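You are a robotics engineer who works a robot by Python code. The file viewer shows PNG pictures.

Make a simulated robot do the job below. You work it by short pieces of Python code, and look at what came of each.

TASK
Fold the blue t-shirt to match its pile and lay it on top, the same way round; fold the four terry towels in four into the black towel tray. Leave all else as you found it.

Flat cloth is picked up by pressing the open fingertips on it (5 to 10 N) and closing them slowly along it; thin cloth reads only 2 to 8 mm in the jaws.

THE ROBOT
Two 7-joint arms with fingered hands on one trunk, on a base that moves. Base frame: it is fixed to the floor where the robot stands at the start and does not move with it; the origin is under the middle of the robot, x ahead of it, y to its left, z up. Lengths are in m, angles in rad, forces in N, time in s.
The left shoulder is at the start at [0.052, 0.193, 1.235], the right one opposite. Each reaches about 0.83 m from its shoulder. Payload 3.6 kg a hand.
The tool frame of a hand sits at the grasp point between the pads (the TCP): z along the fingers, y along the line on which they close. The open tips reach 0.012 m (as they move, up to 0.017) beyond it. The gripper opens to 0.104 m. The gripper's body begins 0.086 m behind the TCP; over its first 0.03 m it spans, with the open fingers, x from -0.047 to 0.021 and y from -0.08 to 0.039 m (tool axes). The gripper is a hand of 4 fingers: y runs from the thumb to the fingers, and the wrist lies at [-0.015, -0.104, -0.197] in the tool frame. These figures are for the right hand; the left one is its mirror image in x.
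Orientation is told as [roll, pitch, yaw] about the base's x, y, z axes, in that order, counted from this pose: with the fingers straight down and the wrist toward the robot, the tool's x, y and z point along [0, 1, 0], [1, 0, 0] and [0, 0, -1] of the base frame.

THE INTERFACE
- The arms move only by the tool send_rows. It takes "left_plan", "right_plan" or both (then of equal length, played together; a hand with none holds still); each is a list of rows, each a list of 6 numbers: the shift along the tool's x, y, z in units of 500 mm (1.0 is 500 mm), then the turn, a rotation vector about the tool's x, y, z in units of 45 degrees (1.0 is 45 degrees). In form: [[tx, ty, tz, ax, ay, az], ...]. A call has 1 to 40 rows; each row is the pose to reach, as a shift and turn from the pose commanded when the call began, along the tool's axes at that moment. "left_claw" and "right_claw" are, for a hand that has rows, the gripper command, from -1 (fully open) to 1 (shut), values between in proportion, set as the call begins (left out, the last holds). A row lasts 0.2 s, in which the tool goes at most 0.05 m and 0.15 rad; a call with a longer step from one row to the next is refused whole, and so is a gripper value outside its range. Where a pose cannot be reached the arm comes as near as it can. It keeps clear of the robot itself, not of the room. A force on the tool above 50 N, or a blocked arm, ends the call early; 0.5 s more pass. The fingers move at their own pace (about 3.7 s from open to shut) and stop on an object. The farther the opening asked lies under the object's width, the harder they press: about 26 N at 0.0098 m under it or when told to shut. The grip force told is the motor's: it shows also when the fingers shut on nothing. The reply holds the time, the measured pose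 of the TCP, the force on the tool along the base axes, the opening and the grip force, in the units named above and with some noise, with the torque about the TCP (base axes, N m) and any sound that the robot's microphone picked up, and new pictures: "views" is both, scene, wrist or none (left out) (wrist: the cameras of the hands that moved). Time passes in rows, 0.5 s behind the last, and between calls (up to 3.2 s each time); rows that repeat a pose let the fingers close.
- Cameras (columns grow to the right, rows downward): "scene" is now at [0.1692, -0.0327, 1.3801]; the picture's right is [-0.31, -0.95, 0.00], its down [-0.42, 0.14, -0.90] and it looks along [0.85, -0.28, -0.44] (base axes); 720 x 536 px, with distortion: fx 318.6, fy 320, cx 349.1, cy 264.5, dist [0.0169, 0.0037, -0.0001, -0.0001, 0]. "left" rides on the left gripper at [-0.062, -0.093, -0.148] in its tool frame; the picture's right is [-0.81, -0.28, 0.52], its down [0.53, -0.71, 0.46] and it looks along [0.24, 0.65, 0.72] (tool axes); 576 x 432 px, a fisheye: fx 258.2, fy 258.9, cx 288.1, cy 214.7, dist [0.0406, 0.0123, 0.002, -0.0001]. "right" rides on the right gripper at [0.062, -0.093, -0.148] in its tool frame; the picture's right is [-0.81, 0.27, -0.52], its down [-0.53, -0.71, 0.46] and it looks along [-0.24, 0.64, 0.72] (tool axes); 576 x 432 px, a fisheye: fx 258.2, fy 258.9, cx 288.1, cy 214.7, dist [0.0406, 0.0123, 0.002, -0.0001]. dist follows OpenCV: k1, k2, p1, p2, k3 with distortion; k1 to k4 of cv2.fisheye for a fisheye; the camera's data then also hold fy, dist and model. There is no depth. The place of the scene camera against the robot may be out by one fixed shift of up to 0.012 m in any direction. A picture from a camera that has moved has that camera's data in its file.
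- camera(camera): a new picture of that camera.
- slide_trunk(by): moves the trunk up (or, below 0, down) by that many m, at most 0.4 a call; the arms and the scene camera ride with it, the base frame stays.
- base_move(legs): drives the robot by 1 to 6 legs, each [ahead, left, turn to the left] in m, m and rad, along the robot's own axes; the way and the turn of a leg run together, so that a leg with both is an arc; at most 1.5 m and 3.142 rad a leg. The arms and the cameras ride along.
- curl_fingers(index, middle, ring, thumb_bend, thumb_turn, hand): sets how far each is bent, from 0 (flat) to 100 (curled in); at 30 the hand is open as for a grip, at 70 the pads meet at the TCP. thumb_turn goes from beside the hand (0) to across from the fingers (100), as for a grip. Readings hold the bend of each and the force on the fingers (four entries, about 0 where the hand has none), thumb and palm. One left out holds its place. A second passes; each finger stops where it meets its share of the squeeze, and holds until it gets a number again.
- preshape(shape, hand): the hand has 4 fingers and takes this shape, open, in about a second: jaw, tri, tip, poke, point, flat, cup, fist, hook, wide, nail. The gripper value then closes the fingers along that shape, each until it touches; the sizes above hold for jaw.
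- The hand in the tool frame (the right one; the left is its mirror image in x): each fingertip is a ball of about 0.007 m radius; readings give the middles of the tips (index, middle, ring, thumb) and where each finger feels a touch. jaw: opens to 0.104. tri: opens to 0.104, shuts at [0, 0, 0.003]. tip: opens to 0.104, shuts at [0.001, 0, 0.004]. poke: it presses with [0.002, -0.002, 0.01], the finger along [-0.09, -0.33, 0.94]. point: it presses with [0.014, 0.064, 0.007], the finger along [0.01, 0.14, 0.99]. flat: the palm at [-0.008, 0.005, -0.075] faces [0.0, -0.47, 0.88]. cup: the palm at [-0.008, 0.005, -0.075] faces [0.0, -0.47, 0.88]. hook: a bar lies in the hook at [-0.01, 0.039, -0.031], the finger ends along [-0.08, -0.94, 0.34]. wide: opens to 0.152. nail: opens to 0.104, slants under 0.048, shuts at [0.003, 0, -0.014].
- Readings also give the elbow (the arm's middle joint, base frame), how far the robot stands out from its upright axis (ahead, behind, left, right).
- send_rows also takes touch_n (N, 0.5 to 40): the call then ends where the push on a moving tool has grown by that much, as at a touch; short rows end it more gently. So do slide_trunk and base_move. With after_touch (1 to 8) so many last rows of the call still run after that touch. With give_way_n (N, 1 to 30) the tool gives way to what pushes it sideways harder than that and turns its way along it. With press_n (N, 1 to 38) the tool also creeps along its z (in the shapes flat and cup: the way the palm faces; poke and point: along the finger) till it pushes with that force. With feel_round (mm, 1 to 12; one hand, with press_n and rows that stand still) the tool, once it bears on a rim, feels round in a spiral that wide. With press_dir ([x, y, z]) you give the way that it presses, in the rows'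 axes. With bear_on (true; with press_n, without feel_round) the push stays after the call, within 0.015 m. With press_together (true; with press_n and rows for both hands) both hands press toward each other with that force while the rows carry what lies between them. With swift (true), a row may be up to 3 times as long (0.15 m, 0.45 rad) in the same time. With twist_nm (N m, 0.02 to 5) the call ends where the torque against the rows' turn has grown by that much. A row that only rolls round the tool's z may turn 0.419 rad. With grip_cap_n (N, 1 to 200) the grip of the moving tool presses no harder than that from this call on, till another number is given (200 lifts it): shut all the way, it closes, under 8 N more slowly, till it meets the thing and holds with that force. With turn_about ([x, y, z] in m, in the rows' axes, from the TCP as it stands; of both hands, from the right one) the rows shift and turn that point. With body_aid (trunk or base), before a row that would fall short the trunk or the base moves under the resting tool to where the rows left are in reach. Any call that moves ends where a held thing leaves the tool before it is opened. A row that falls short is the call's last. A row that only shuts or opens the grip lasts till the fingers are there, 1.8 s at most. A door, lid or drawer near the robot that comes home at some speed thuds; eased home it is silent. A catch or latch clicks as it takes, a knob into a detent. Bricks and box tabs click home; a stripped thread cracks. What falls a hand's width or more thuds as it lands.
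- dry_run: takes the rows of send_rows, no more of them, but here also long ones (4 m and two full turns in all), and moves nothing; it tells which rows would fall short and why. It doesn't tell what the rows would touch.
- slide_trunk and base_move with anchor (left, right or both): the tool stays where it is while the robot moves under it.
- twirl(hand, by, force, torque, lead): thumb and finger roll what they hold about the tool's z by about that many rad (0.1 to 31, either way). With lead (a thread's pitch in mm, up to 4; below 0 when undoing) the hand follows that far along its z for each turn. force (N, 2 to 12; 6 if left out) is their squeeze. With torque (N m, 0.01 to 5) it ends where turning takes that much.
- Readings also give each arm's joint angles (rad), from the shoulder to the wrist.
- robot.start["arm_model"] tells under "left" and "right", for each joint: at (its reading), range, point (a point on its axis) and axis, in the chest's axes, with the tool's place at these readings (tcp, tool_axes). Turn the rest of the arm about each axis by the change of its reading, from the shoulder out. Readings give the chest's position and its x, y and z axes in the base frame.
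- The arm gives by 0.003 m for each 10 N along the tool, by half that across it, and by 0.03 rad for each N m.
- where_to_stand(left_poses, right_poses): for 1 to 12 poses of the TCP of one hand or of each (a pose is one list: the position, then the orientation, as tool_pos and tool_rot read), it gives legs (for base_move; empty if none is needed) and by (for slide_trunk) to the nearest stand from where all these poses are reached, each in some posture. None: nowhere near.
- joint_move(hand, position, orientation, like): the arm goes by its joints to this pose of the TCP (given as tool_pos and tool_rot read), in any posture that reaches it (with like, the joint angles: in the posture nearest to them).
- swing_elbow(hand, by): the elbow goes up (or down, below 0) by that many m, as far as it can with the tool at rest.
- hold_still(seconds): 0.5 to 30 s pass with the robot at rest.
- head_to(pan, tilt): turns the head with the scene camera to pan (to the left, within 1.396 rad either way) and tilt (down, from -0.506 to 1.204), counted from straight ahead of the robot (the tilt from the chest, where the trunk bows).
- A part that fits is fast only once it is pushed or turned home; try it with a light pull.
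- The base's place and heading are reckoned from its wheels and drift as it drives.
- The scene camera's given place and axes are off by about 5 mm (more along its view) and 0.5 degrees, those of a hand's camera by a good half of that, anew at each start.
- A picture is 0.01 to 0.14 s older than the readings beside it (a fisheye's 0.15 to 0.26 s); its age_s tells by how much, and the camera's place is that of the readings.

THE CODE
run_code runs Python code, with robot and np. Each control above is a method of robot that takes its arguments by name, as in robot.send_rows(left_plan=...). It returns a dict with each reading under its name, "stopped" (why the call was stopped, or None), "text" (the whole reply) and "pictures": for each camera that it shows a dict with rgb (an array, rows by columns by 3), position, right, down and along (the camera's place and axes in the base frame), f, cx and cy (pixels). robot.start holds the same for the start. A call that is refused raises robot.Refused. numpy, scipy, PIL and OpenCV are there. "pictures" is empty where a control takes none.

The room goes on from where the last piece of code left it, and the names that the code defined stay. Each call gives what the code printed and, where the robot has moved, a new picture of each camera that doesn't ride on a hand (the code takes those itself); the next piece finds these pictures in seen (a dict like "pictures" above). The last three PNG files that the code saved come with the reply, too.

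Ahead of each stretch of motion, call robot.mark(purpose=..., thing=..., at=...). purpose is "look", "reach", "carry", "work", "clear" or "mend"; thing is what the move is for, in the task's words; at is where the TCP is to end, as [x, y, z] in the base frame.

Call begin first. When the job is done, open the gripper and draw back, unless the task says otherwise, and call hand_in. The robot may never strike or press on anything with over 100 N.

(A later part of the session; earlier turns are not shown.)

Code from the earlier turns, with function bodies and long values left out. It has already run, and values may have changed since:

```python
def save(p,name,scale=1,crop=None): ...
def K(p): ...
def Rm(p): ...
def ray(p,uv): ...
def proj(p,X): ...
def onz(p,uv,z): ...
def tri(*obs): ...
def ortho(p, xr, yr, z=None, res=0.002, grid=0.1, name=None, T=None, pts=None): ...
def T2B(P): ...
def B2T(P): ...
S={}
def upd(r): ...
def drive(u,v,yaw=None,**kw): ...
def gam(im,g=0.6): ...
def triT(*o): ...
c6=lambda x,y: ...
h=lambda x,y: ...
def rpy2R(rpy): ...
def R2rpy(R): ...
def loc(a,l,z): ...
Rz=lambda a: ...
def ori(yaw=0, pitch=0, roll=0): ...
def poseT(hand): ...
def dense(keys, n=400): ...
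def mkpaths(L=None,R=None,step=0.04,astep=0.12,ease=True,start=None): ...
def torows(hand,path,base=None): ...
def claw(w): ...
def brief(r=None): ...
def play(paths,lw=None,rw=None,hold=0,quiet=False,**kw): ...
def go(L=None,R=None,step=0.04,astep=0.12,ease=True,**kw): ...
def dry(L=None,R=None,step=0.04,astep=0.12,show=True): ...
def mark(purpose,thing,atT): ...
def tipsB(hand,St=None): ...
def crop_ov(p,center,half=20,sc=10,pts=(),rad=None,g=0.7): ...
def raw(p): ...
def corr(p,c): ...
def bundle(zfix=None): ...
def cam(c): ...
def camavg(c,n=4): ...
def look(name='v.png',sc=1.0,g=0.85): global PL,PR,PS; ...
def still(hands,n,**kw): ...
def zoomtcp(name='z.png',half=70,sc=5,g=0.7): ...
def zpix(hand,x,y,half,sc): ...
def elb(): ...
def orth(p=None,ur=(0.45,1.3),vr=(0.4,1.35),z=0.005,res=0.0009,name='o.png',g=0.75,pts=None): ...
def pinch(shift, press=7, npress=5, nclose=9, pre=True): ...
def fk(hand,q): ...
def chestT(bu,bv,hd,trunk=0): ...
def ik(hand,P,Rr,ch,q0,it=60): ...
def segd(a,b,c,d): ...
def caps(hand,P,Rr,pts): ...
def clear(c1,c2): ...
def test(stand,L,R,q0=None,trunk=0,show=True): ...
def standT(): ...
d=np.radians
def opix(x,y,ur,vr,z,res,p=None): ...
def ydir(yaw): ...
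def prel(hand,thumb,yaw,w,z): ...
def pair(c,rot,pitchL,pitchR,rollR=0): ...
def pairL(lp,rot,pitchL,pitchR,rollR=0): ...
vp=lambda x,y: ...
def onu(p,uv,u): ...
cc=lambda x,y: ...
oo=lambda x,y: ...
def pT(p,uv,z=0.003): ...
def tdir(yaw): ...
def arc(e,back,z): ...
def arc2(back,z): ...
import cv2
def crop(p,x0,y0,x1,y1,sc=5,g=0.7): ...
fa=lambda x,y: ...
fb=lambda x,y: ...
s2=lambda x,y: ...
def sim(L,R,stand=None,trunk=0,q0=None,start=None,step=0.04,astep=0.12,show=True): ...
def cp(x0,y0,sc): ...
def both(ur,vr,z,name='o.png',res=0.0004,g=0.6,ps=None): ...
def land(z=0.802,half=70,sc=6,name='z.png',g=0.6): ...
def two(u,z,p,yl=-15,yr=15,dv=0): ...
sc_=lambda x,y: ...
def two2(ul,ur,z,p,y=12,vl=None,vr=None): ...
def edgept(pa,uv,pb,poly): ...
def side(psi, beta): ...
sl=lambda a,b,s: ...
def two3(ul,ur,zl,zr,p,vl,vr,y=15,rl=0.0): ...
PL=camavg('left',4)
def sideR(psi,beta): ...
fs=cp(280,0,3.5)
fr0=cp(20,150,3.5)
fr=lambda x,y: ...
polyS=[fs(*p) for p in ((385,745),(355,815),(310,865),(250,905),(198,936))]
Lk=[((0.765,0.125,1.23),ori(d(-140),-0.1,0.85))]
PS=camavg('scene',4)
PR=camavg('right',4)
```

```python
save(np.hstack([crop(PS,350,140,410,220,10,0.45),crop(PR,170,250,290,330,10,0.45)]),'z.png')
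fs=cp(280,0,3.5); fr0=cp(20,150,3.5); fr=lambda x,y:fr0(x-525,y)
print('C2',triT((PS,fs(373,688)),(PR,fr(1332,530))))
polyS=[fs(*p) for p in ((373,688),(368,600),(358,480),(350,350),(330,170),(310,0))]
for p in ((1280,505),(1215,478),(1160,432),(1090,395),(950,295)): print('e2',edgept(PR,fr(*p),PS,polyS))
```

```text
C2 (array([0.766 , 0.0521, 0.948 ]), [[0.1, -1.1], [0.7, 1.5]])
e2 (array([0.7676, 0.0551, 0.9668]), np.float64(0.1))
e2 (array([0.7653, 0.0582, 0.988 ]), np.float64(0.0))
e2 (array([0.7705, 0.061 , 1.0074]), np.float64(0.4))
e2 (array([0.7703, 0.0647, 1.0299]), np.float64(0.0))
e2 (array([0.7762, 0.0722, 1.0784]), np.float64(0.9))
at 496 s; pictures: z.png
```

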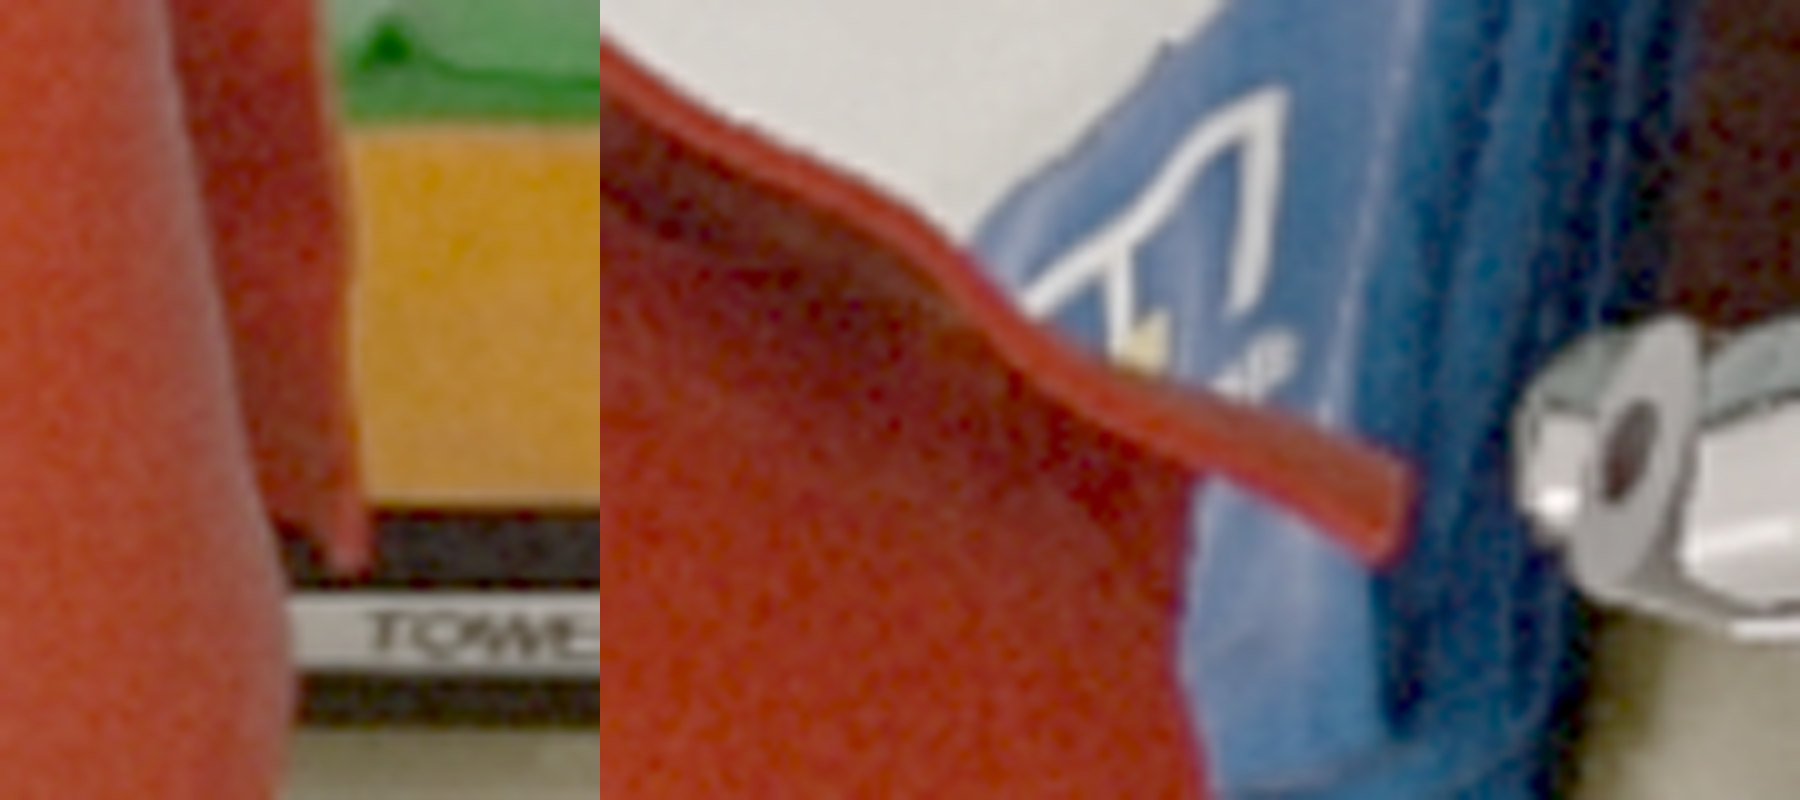

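```python
import inspect
print(poseT('left')[0], poseT('right')[0])
look()
```

```text
[0.7655 0.1248 1.2297] [ 0.7346 -0.0401  0.9851]
at 496 s; pictures: v.png
```

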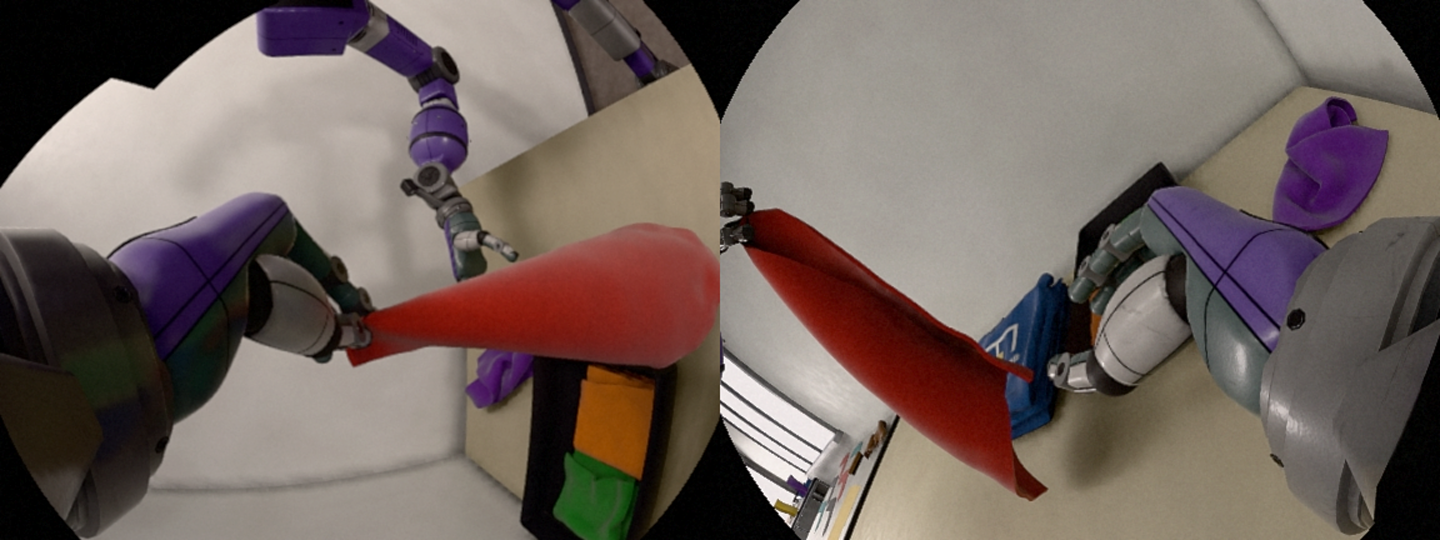

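```python
a=crop(PR,150,200,350,400,4,0.6)
print(PS['rgb'].shape, proj(PS,T2B(np.array([0.766,0.052,0.948]))))
b=crop(PS,280,60,560,340,3,0.6)
save(np.hstack([a,cv2.resize(b,(800,800))]),'z.png',1)
save(gam(PS['rgb'],0.8),'s.png',1.5)
print(tipsB('right'), [B2T(t).round(3) for t in tipsB('right')])
print(B2T(PS['position']),B2T(PR['position']),B2T(PL['position']))
```

```text
(536, 720, 3) [[386.4411 195.146 ]]
[[0.7438 0.1617 0.9904]
 [0.7433 0.1591 0.973 ]
 [0.7438 0.1534 0.9584]
 [0.6927 0.1647 0.9844]] [array([ 0.76 , -0.045,  0.99 ]), array([ 0.759, -0.047,  0.973]), array([ 0.758, -0.053,  0.958]), array([ 0.711, -0.028,  0.984])]
[0.3754 0.1151 1.3223] [ 0.5996 -0.1346  1.071 ] [0.7403 0.3027 1.2714]
at 496 s; pictures: z.png, s.png
```

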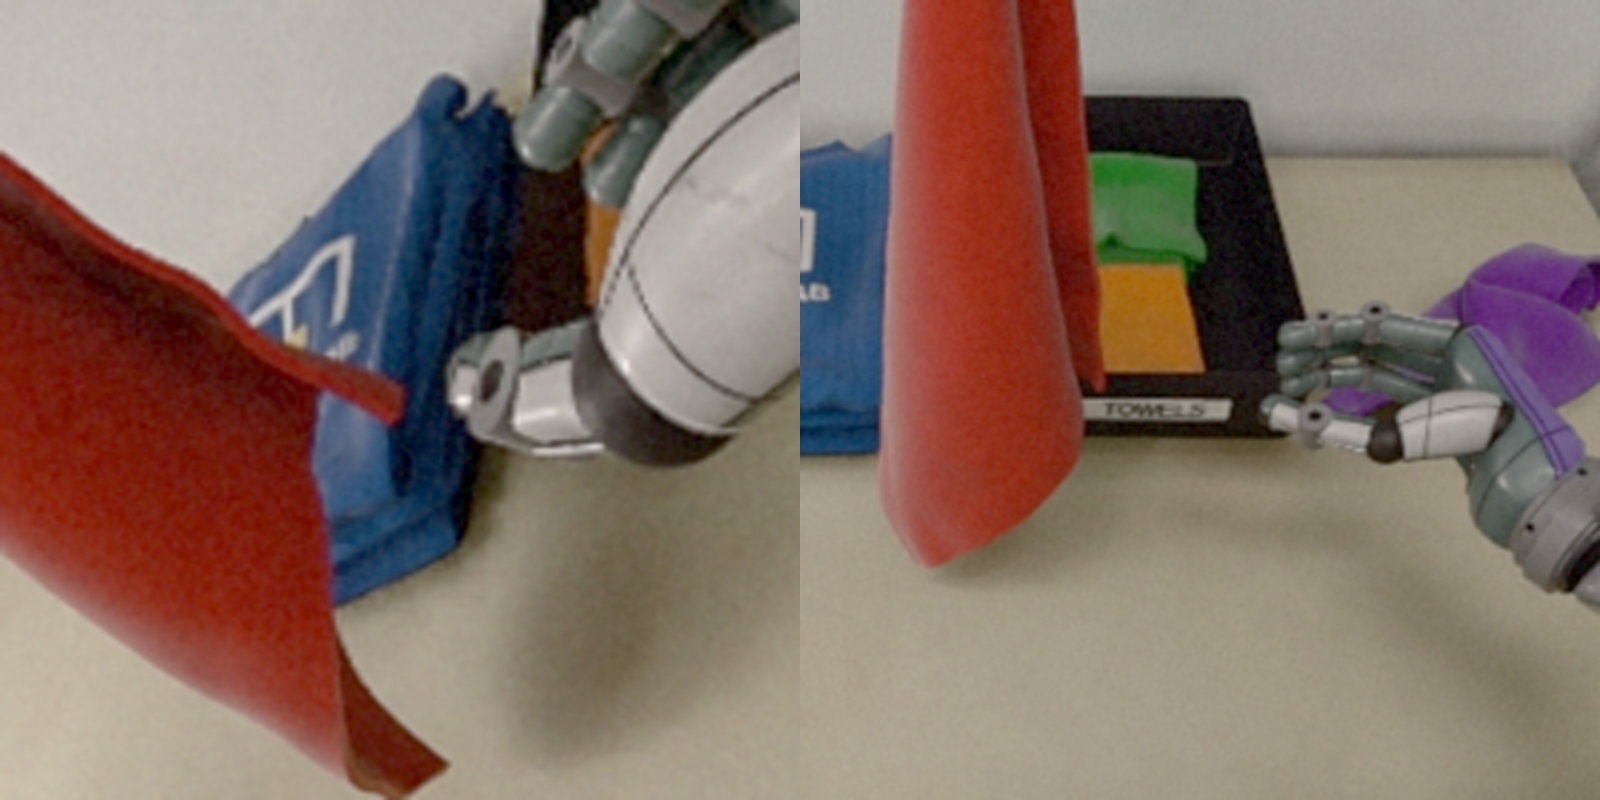

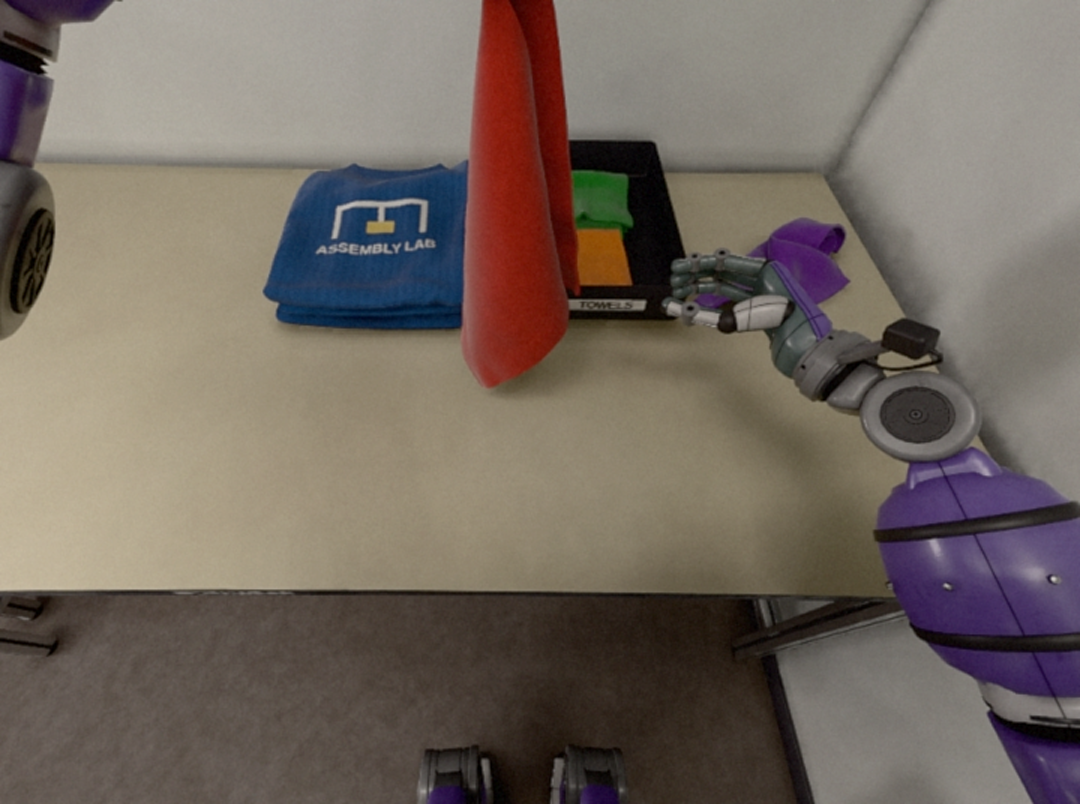

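```python
Rg=sideR(d(-40),d(5))
zz=Rg[:,2]
G=np.array([0.780,0.067,0.967])
pre=G-0.035*zz
keys=[(tuple(G-0.06*zz),Rg),(tuple(pre),Rg)]
t=dry(R=keys+[(tuple(G),Rg)])
if 'every row' in t:
    mark('reach','red towel corner',G)
    r=go(R=keys,step=0.025,rw=0.032)
    look(); print(poseT('right')[0], elb())
    zoomtcp()
```

```text
6 rows: every row is in reach
stopped: None | t 497.7 | []
  left T [0.7653 0.125  1.2296] rpy [ 0.85 -0.1  -2.44] F [-0.1, -0.2, 0.1] w 0.0 g 26.2 ff [0.0, 0.0, 0.0, 0.1, 0.1, 0.0]
  right T [0.7582 0.0409 0.9705] rpy [ 1.49 -0.   -0.7 ] F [0.2, -0.1, 0.1] w 0.0328 g 0.0 ff [0.0, 0.0, 0.0, 0.0, 0.1, 0.0]
  elbows T [0.576 0.414 1.172] [ 0.2664 -0.0611  0.922 ]
[0.7582 0.0409 0.9705] None
at 499 s; pictures: scene, v.png, z.png
```

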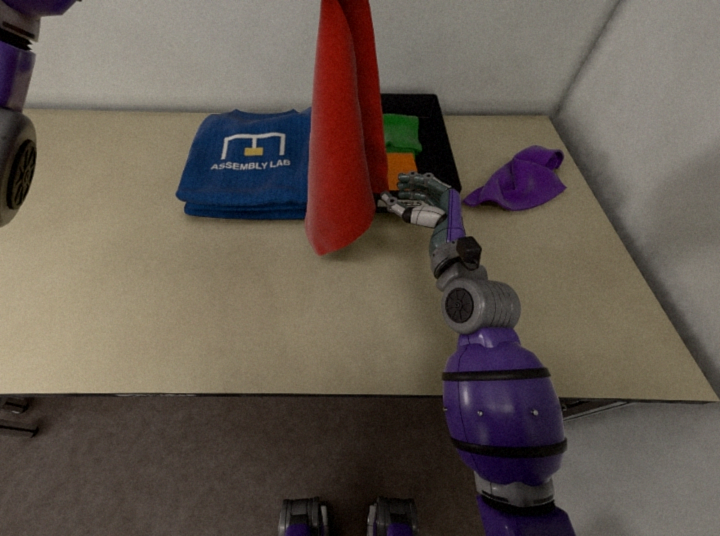

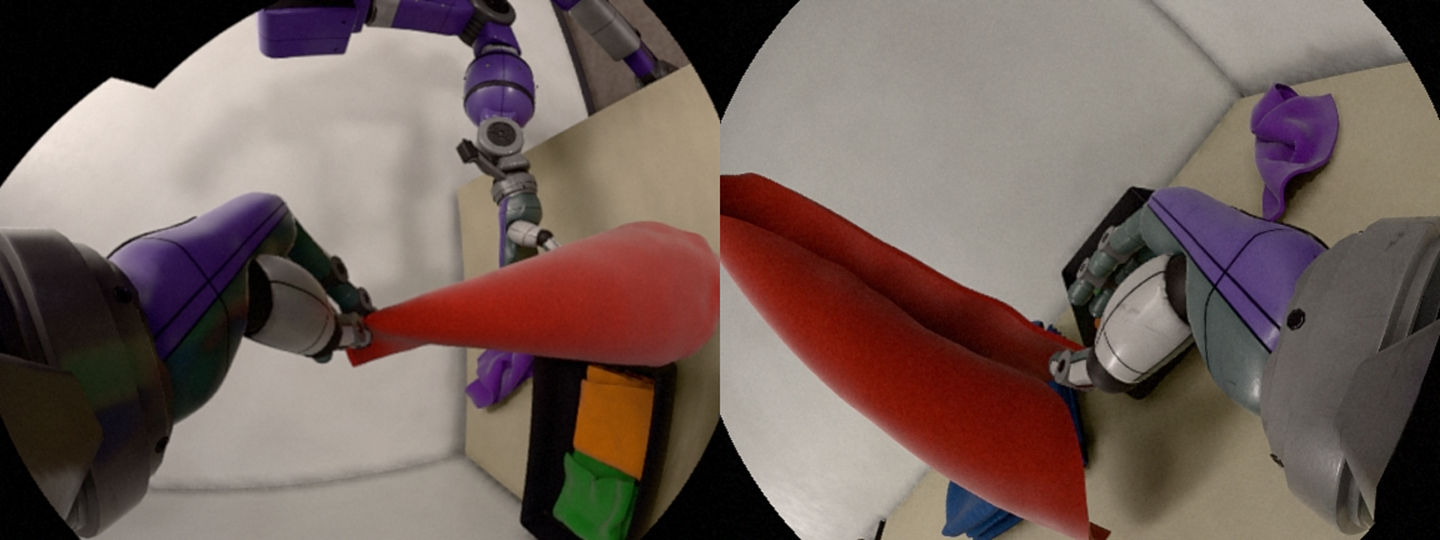

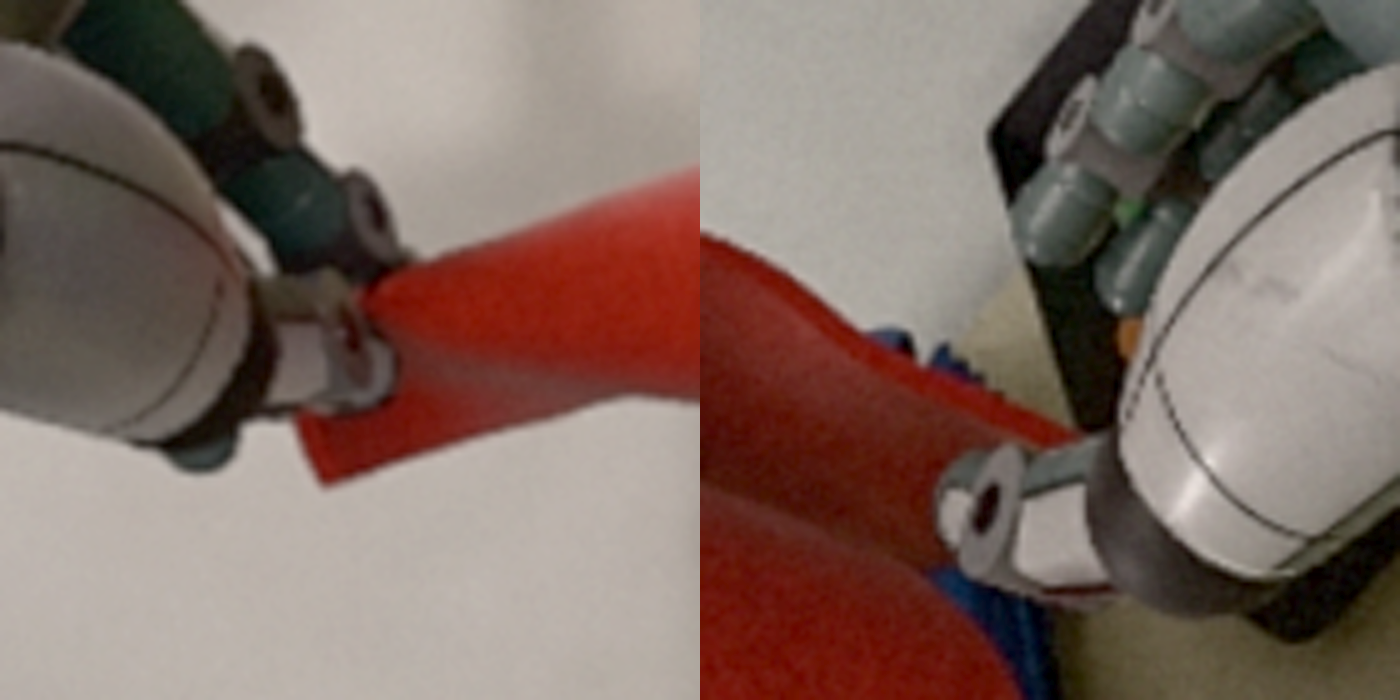

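```python
E=[(0.766,0.052,0.948),(0.768,0.055,0.967),(0.765,0.058,0.988),(0.771,0.061,1.007)]
a=crop_ov(PR,proj(PR,np.array(S['right_tool_pos']))[0],70,6,pts=[T2B(np.array(e)) for e in E]+[T2B(G)],rad=0.002,g=0.6)
b=crop_ov(PS,proj(PS,np.array(S['right_tool_pos']))[0],52,8,pts=[T2B(np.array(e)) for e in E]+[T2B(G)],rad=0.002,g=0.6)
print(a.shape,b.shape)
save(np.hstack([a,cv2.resize(b,(a.shape[1],a.shape[0]))]),'z.png',1)
```

```text
(840, 840, 3) (832, 832, 3)
at 499 s; pictures: z.png
```

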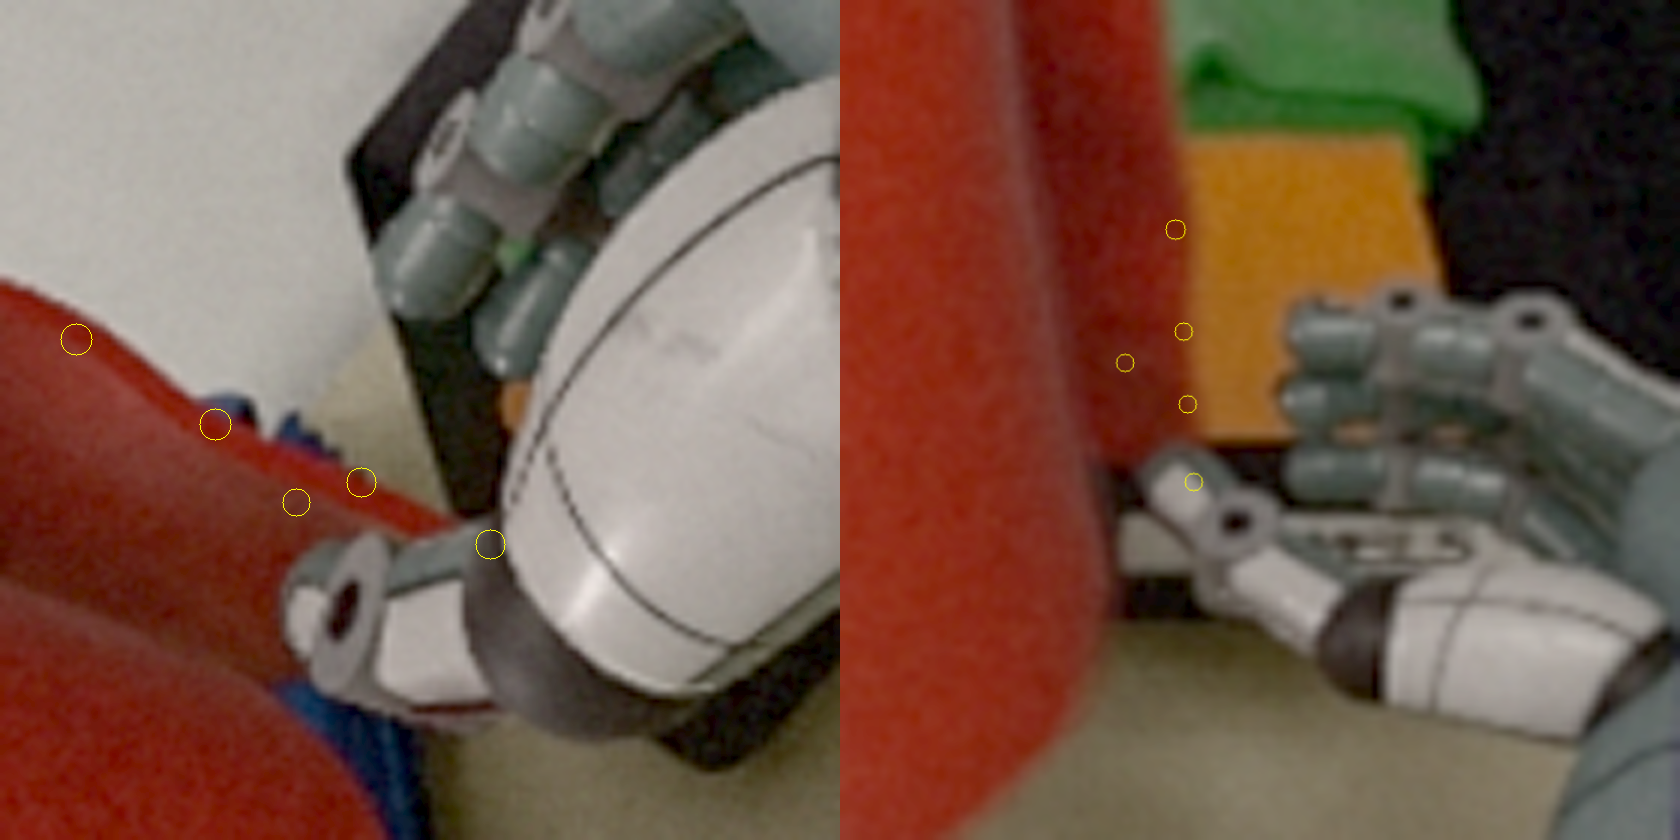

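```python
r=go(R=[(tuple(G+0.002*zz),Rg)],step=0.012)
look(); 
a=crop_ov(PR,proj(PR,np.array(S['right_tool_pos']))[0],70,6,pts=[T2B(np.array(e)) for e in E],rad=0.002,g=0.6)
b=crop_ov(PS,proj(PS,np.array(S['right_tool_pos']))[0],52,8,pts=[T2B(np.array(e)) for e in E],rad=0.002,g=0.6)
save(np.hstack([a,cv2.resize(b,(a.shape[1],a.shape[0]))]),'z.png',1)
```

```text
stopped: None | t 499.8 | []
  left T [0.7654 0.1252 1.2297] rpy [ 0.85 -0.1  -2.44] F [0.1, 0.0, 0.1] w 0.0 g 25.4 ff [0.1, 0.0, 0.0, 0.0, 0.1, 0.0]
  right T [0.7809 0.0684 0.9664] rpy [ 1.48  0.01 -0.7 ] F [0.1, -0.3, 0.1] w 0.0328 g 0.0 ff [0.0, 0.0, 0.0, 0.1, 0.0, 0.1]
at 500 s; pictures: scene, v.png, z.png
```

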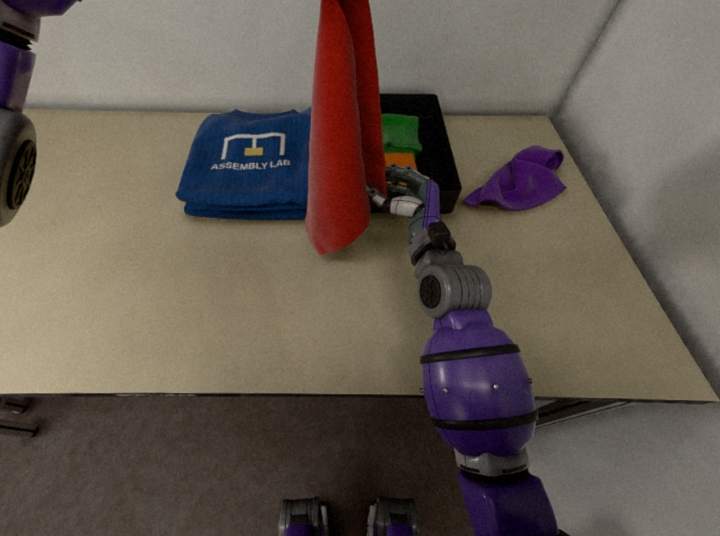

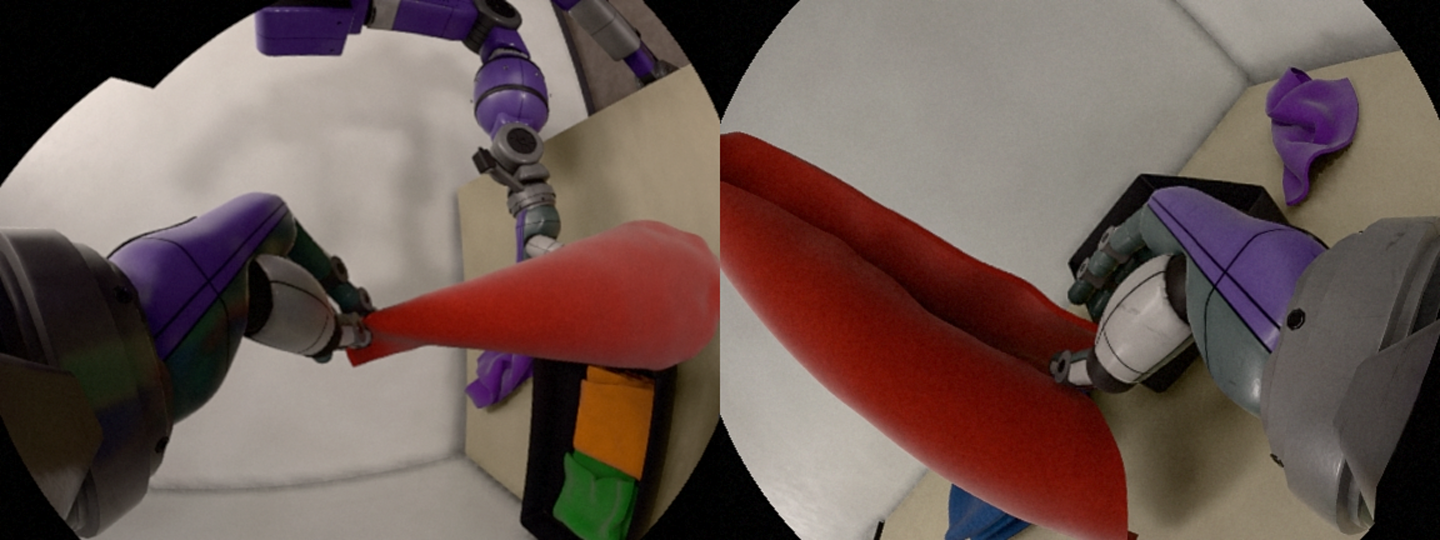

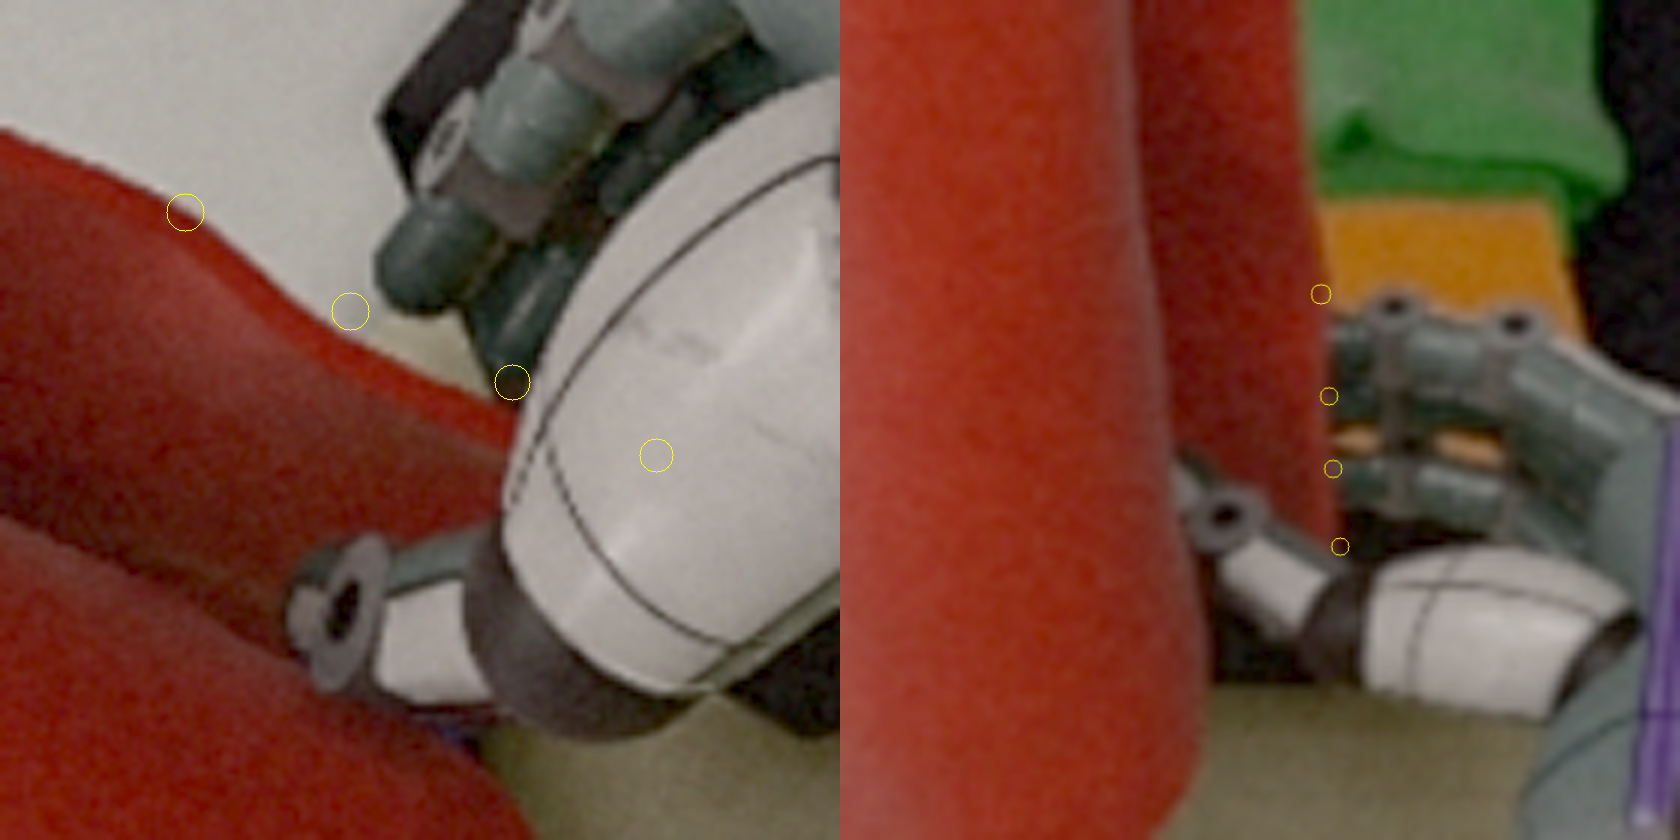

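```python
r=still(['right'],7,right_claw=1)
look()
a=crop_ov(PR,proj(PR,np.array(S['right_tool_pos']))[0],70,6,g=0.6)
b=crop_ov(PS,proj(PS,np.array(S['right_tool_pos']))[0],52,8,g=0.6)
save(np.hstack([a,cv2.resize(b,(a.shape[1],a.shape[0]))]),'z.png',1)
```

```text
stopped: None | t 503.5 | []
  left T [0.7653 0.125  1.2297] rpy [ 0.85 -0.1  -2.44] F [-0.2, 0.1, 0.2] w 0.0 g 25.4 ff [0.0, 0.0, 0.0, 0.0, 0.0, 0.0]
  right T [0.7806 0.0679 0.9662] rpy [ 1.48  0.   -0.7 ] F [0.0, -0.2, 0.0] w 0.0 g 25.9 ff [0.1, 0.0, 0.1, 0.1, 0.0, 0.1]
at 504 s; pictures: scene, v.png, z.png
```

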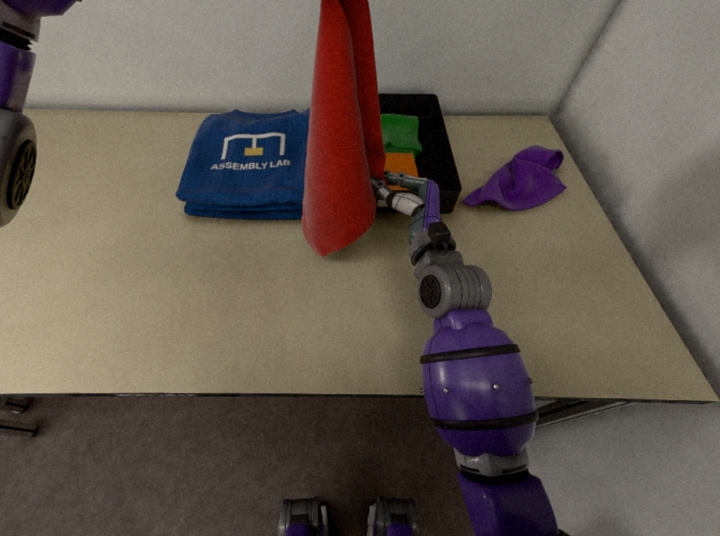

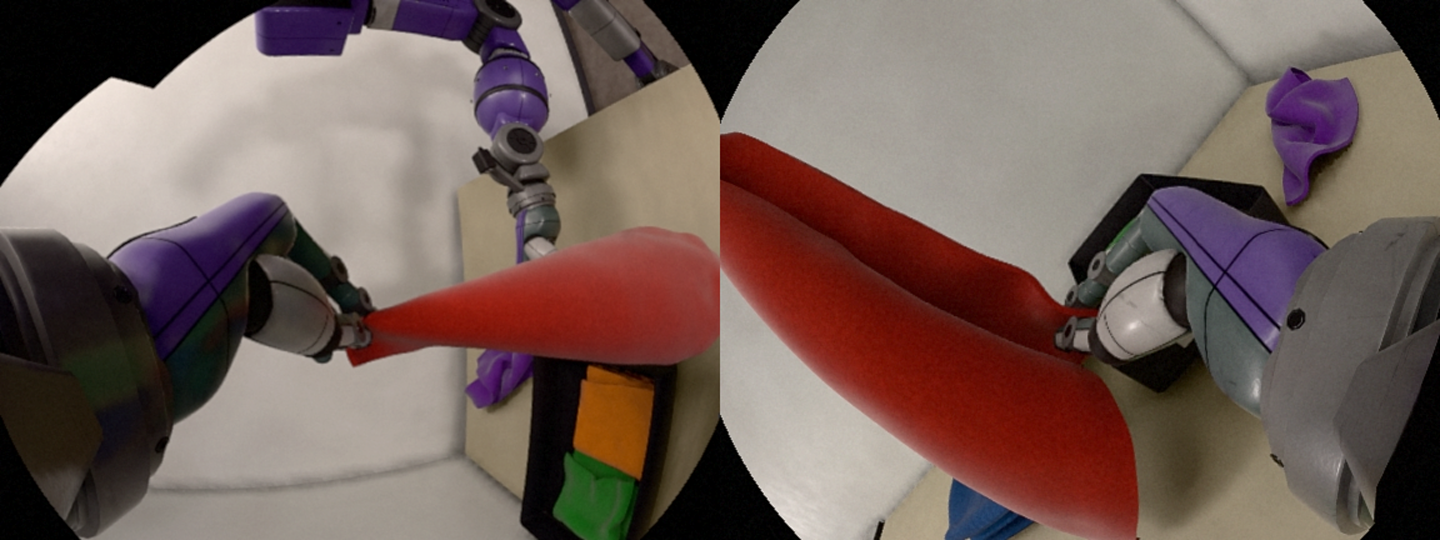

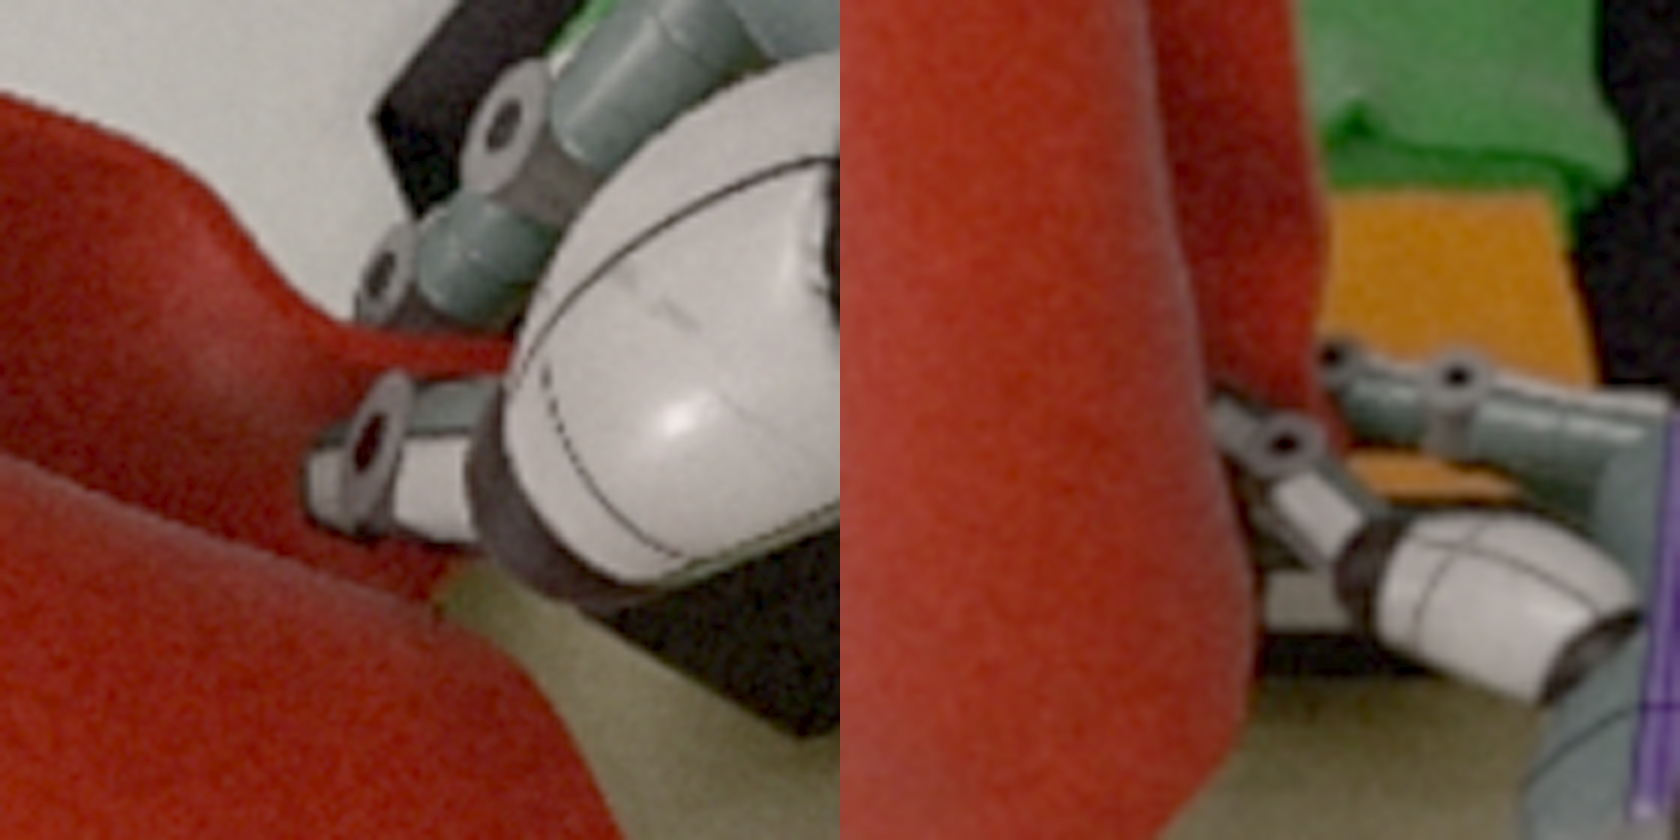

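```python
RR1=ori(d(15),-0.25)
RL0=poseT('left')[1]; RL1=ori(d(-152),-0.05,0.85)
Rk=[((0.782,0.02,1.04),sl(Rg,RR1,0.4)),((0.78,-0.018,1.12),sl(Rg,RR1,0.8)),((0.78,-0.02,1.135),RR1)]
Lk=[((0.768,0.135,1.23),sl(RL0,RL1,0.2)),((0.775,0.18,1.21),sl(RL0,RL1,0.6)),((0.78,0.228,1.135),RL1)]
t=dry(L=Lk,R=Rk)
pp=mkpaths(Lk,Rk,0.03,0.12)
print(np.round([np.linalg.norm(a[0]-b[0]) for a,b in zip(pp['left'],pp['right'])],3))
print(np.round([max(a[0][2]-0.40,b[0][2]-0.285) for a,b in zip(pp['left'],pp['right'])],3))
print(sim(L=Lk,R=Rk))
```

```text
15 rows: every row is in reach
[0.265 0.255 0.245 0.237 0.229 0.222 0.215 0.211 0.209 0.212 0.216 0.223 0.231 0.242 0.248]
[0.83  0.83  0.83  0.83  0.83  0.83  0.829 0.826 0.822 0.823 0.833 0.841 0.847 0.85  0.85 ]
sim: max err [0.0003 0.0002] min clear 0.158 min elbow z [1.1437 0.9223] R elbow v min -0.25 j4 max [1.44 2.2 ] q end [ 1.5  0.5 -0.5  1.2  2.  -1.9 -2.2] [ 1.3  0.6 -0.5  2.1  0.7 -1.6  0.6]
{'left': array([ 1.5208,  0.5223, -0.5285,  1.1906,  1.963 , -1.8692, -2.1717]), 'right': array([ 1.3251,  0.6218, -0.5253,  2.093 ,  0.7361, -1.6416,  0.5728])}
at 504 s; pictures: scene
```

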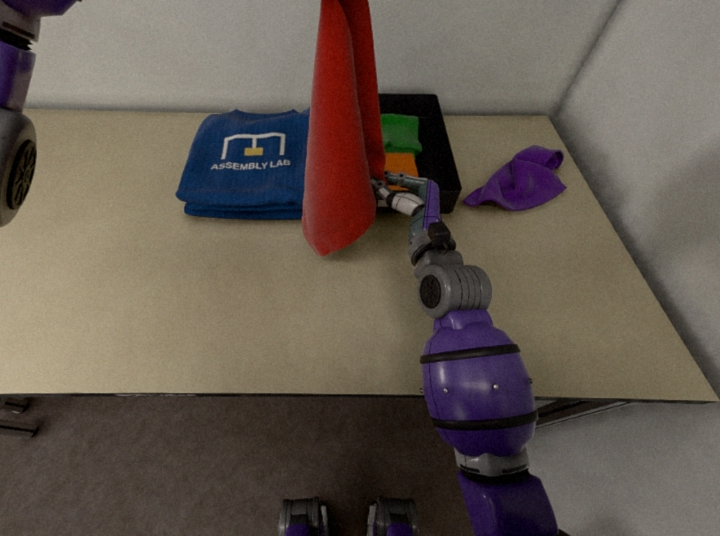

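```python
mark('work','red towel',(0.78,-0.02,1.135))
r=go(L=Lk,R=Rk,step=0.03,hold=2)
look()
```

```text
stopped: None | t 507.2 | []
  left T [0.7794 0.2282 1.135 ] rpy [ 0.84 -0.05 -2.65] F [0.2, -0.2, -0.1] w 0.0 g 25.9 ff [0.0, 0.0, 0.0, 0.0, 0.0, 0.0]
  right T [ 0.7805 -0.0197  1.1345] rpy [ 0.   -0.25  0.26] F [0.2, -0.2, -0.3] w 0.0 g 26.0 ff [0.0, 0.0, 0.1, 0.1, 0.1, 0.0]
at 510 s; pictures: scene, v.png
```

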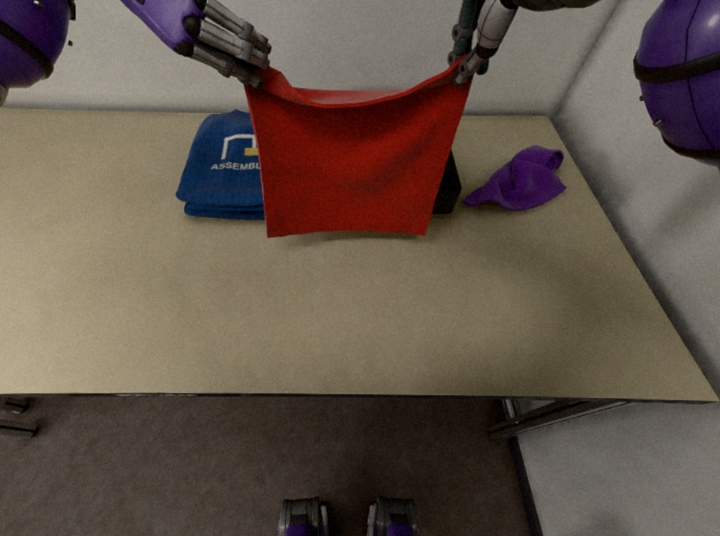

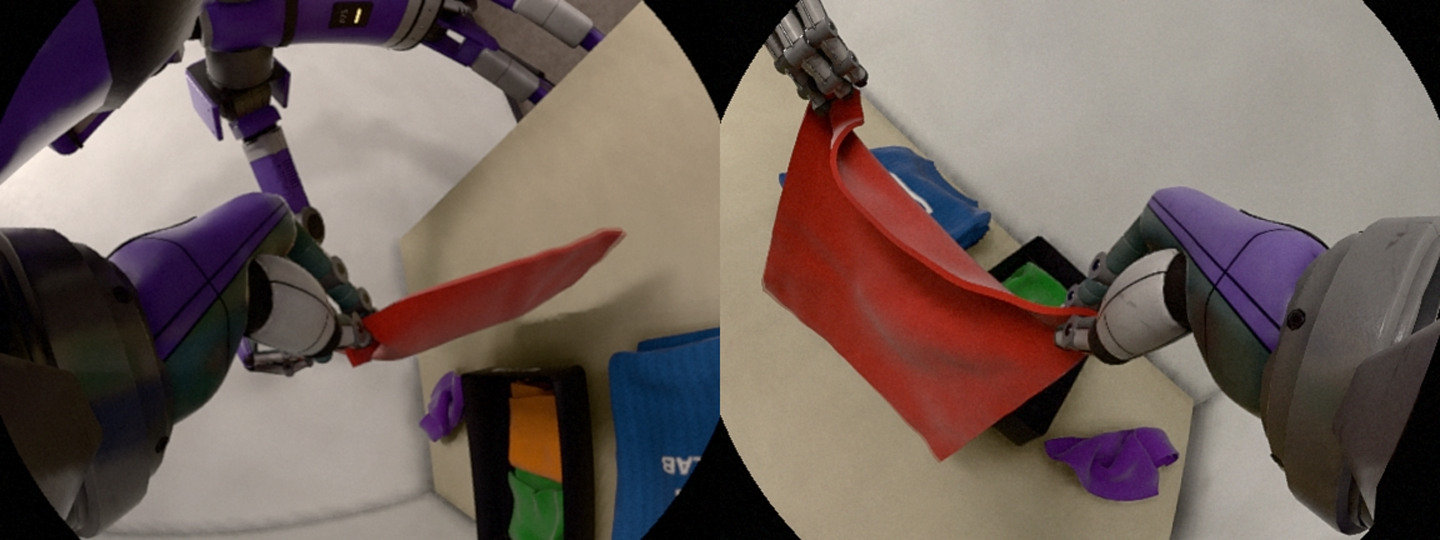

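```python
a=crop(PS,220,30,500,260,4,0.7)
b=crop(PR,10,40,330,390,3,0.7)
save(a,'a.png',1); save(b,'b.png',1)
c=crop(PL,240,160,540,320,4,0.7); save(c,'c.png',1)
```

```text
at 510 s; pictures: a.png, b.png, c.png
```

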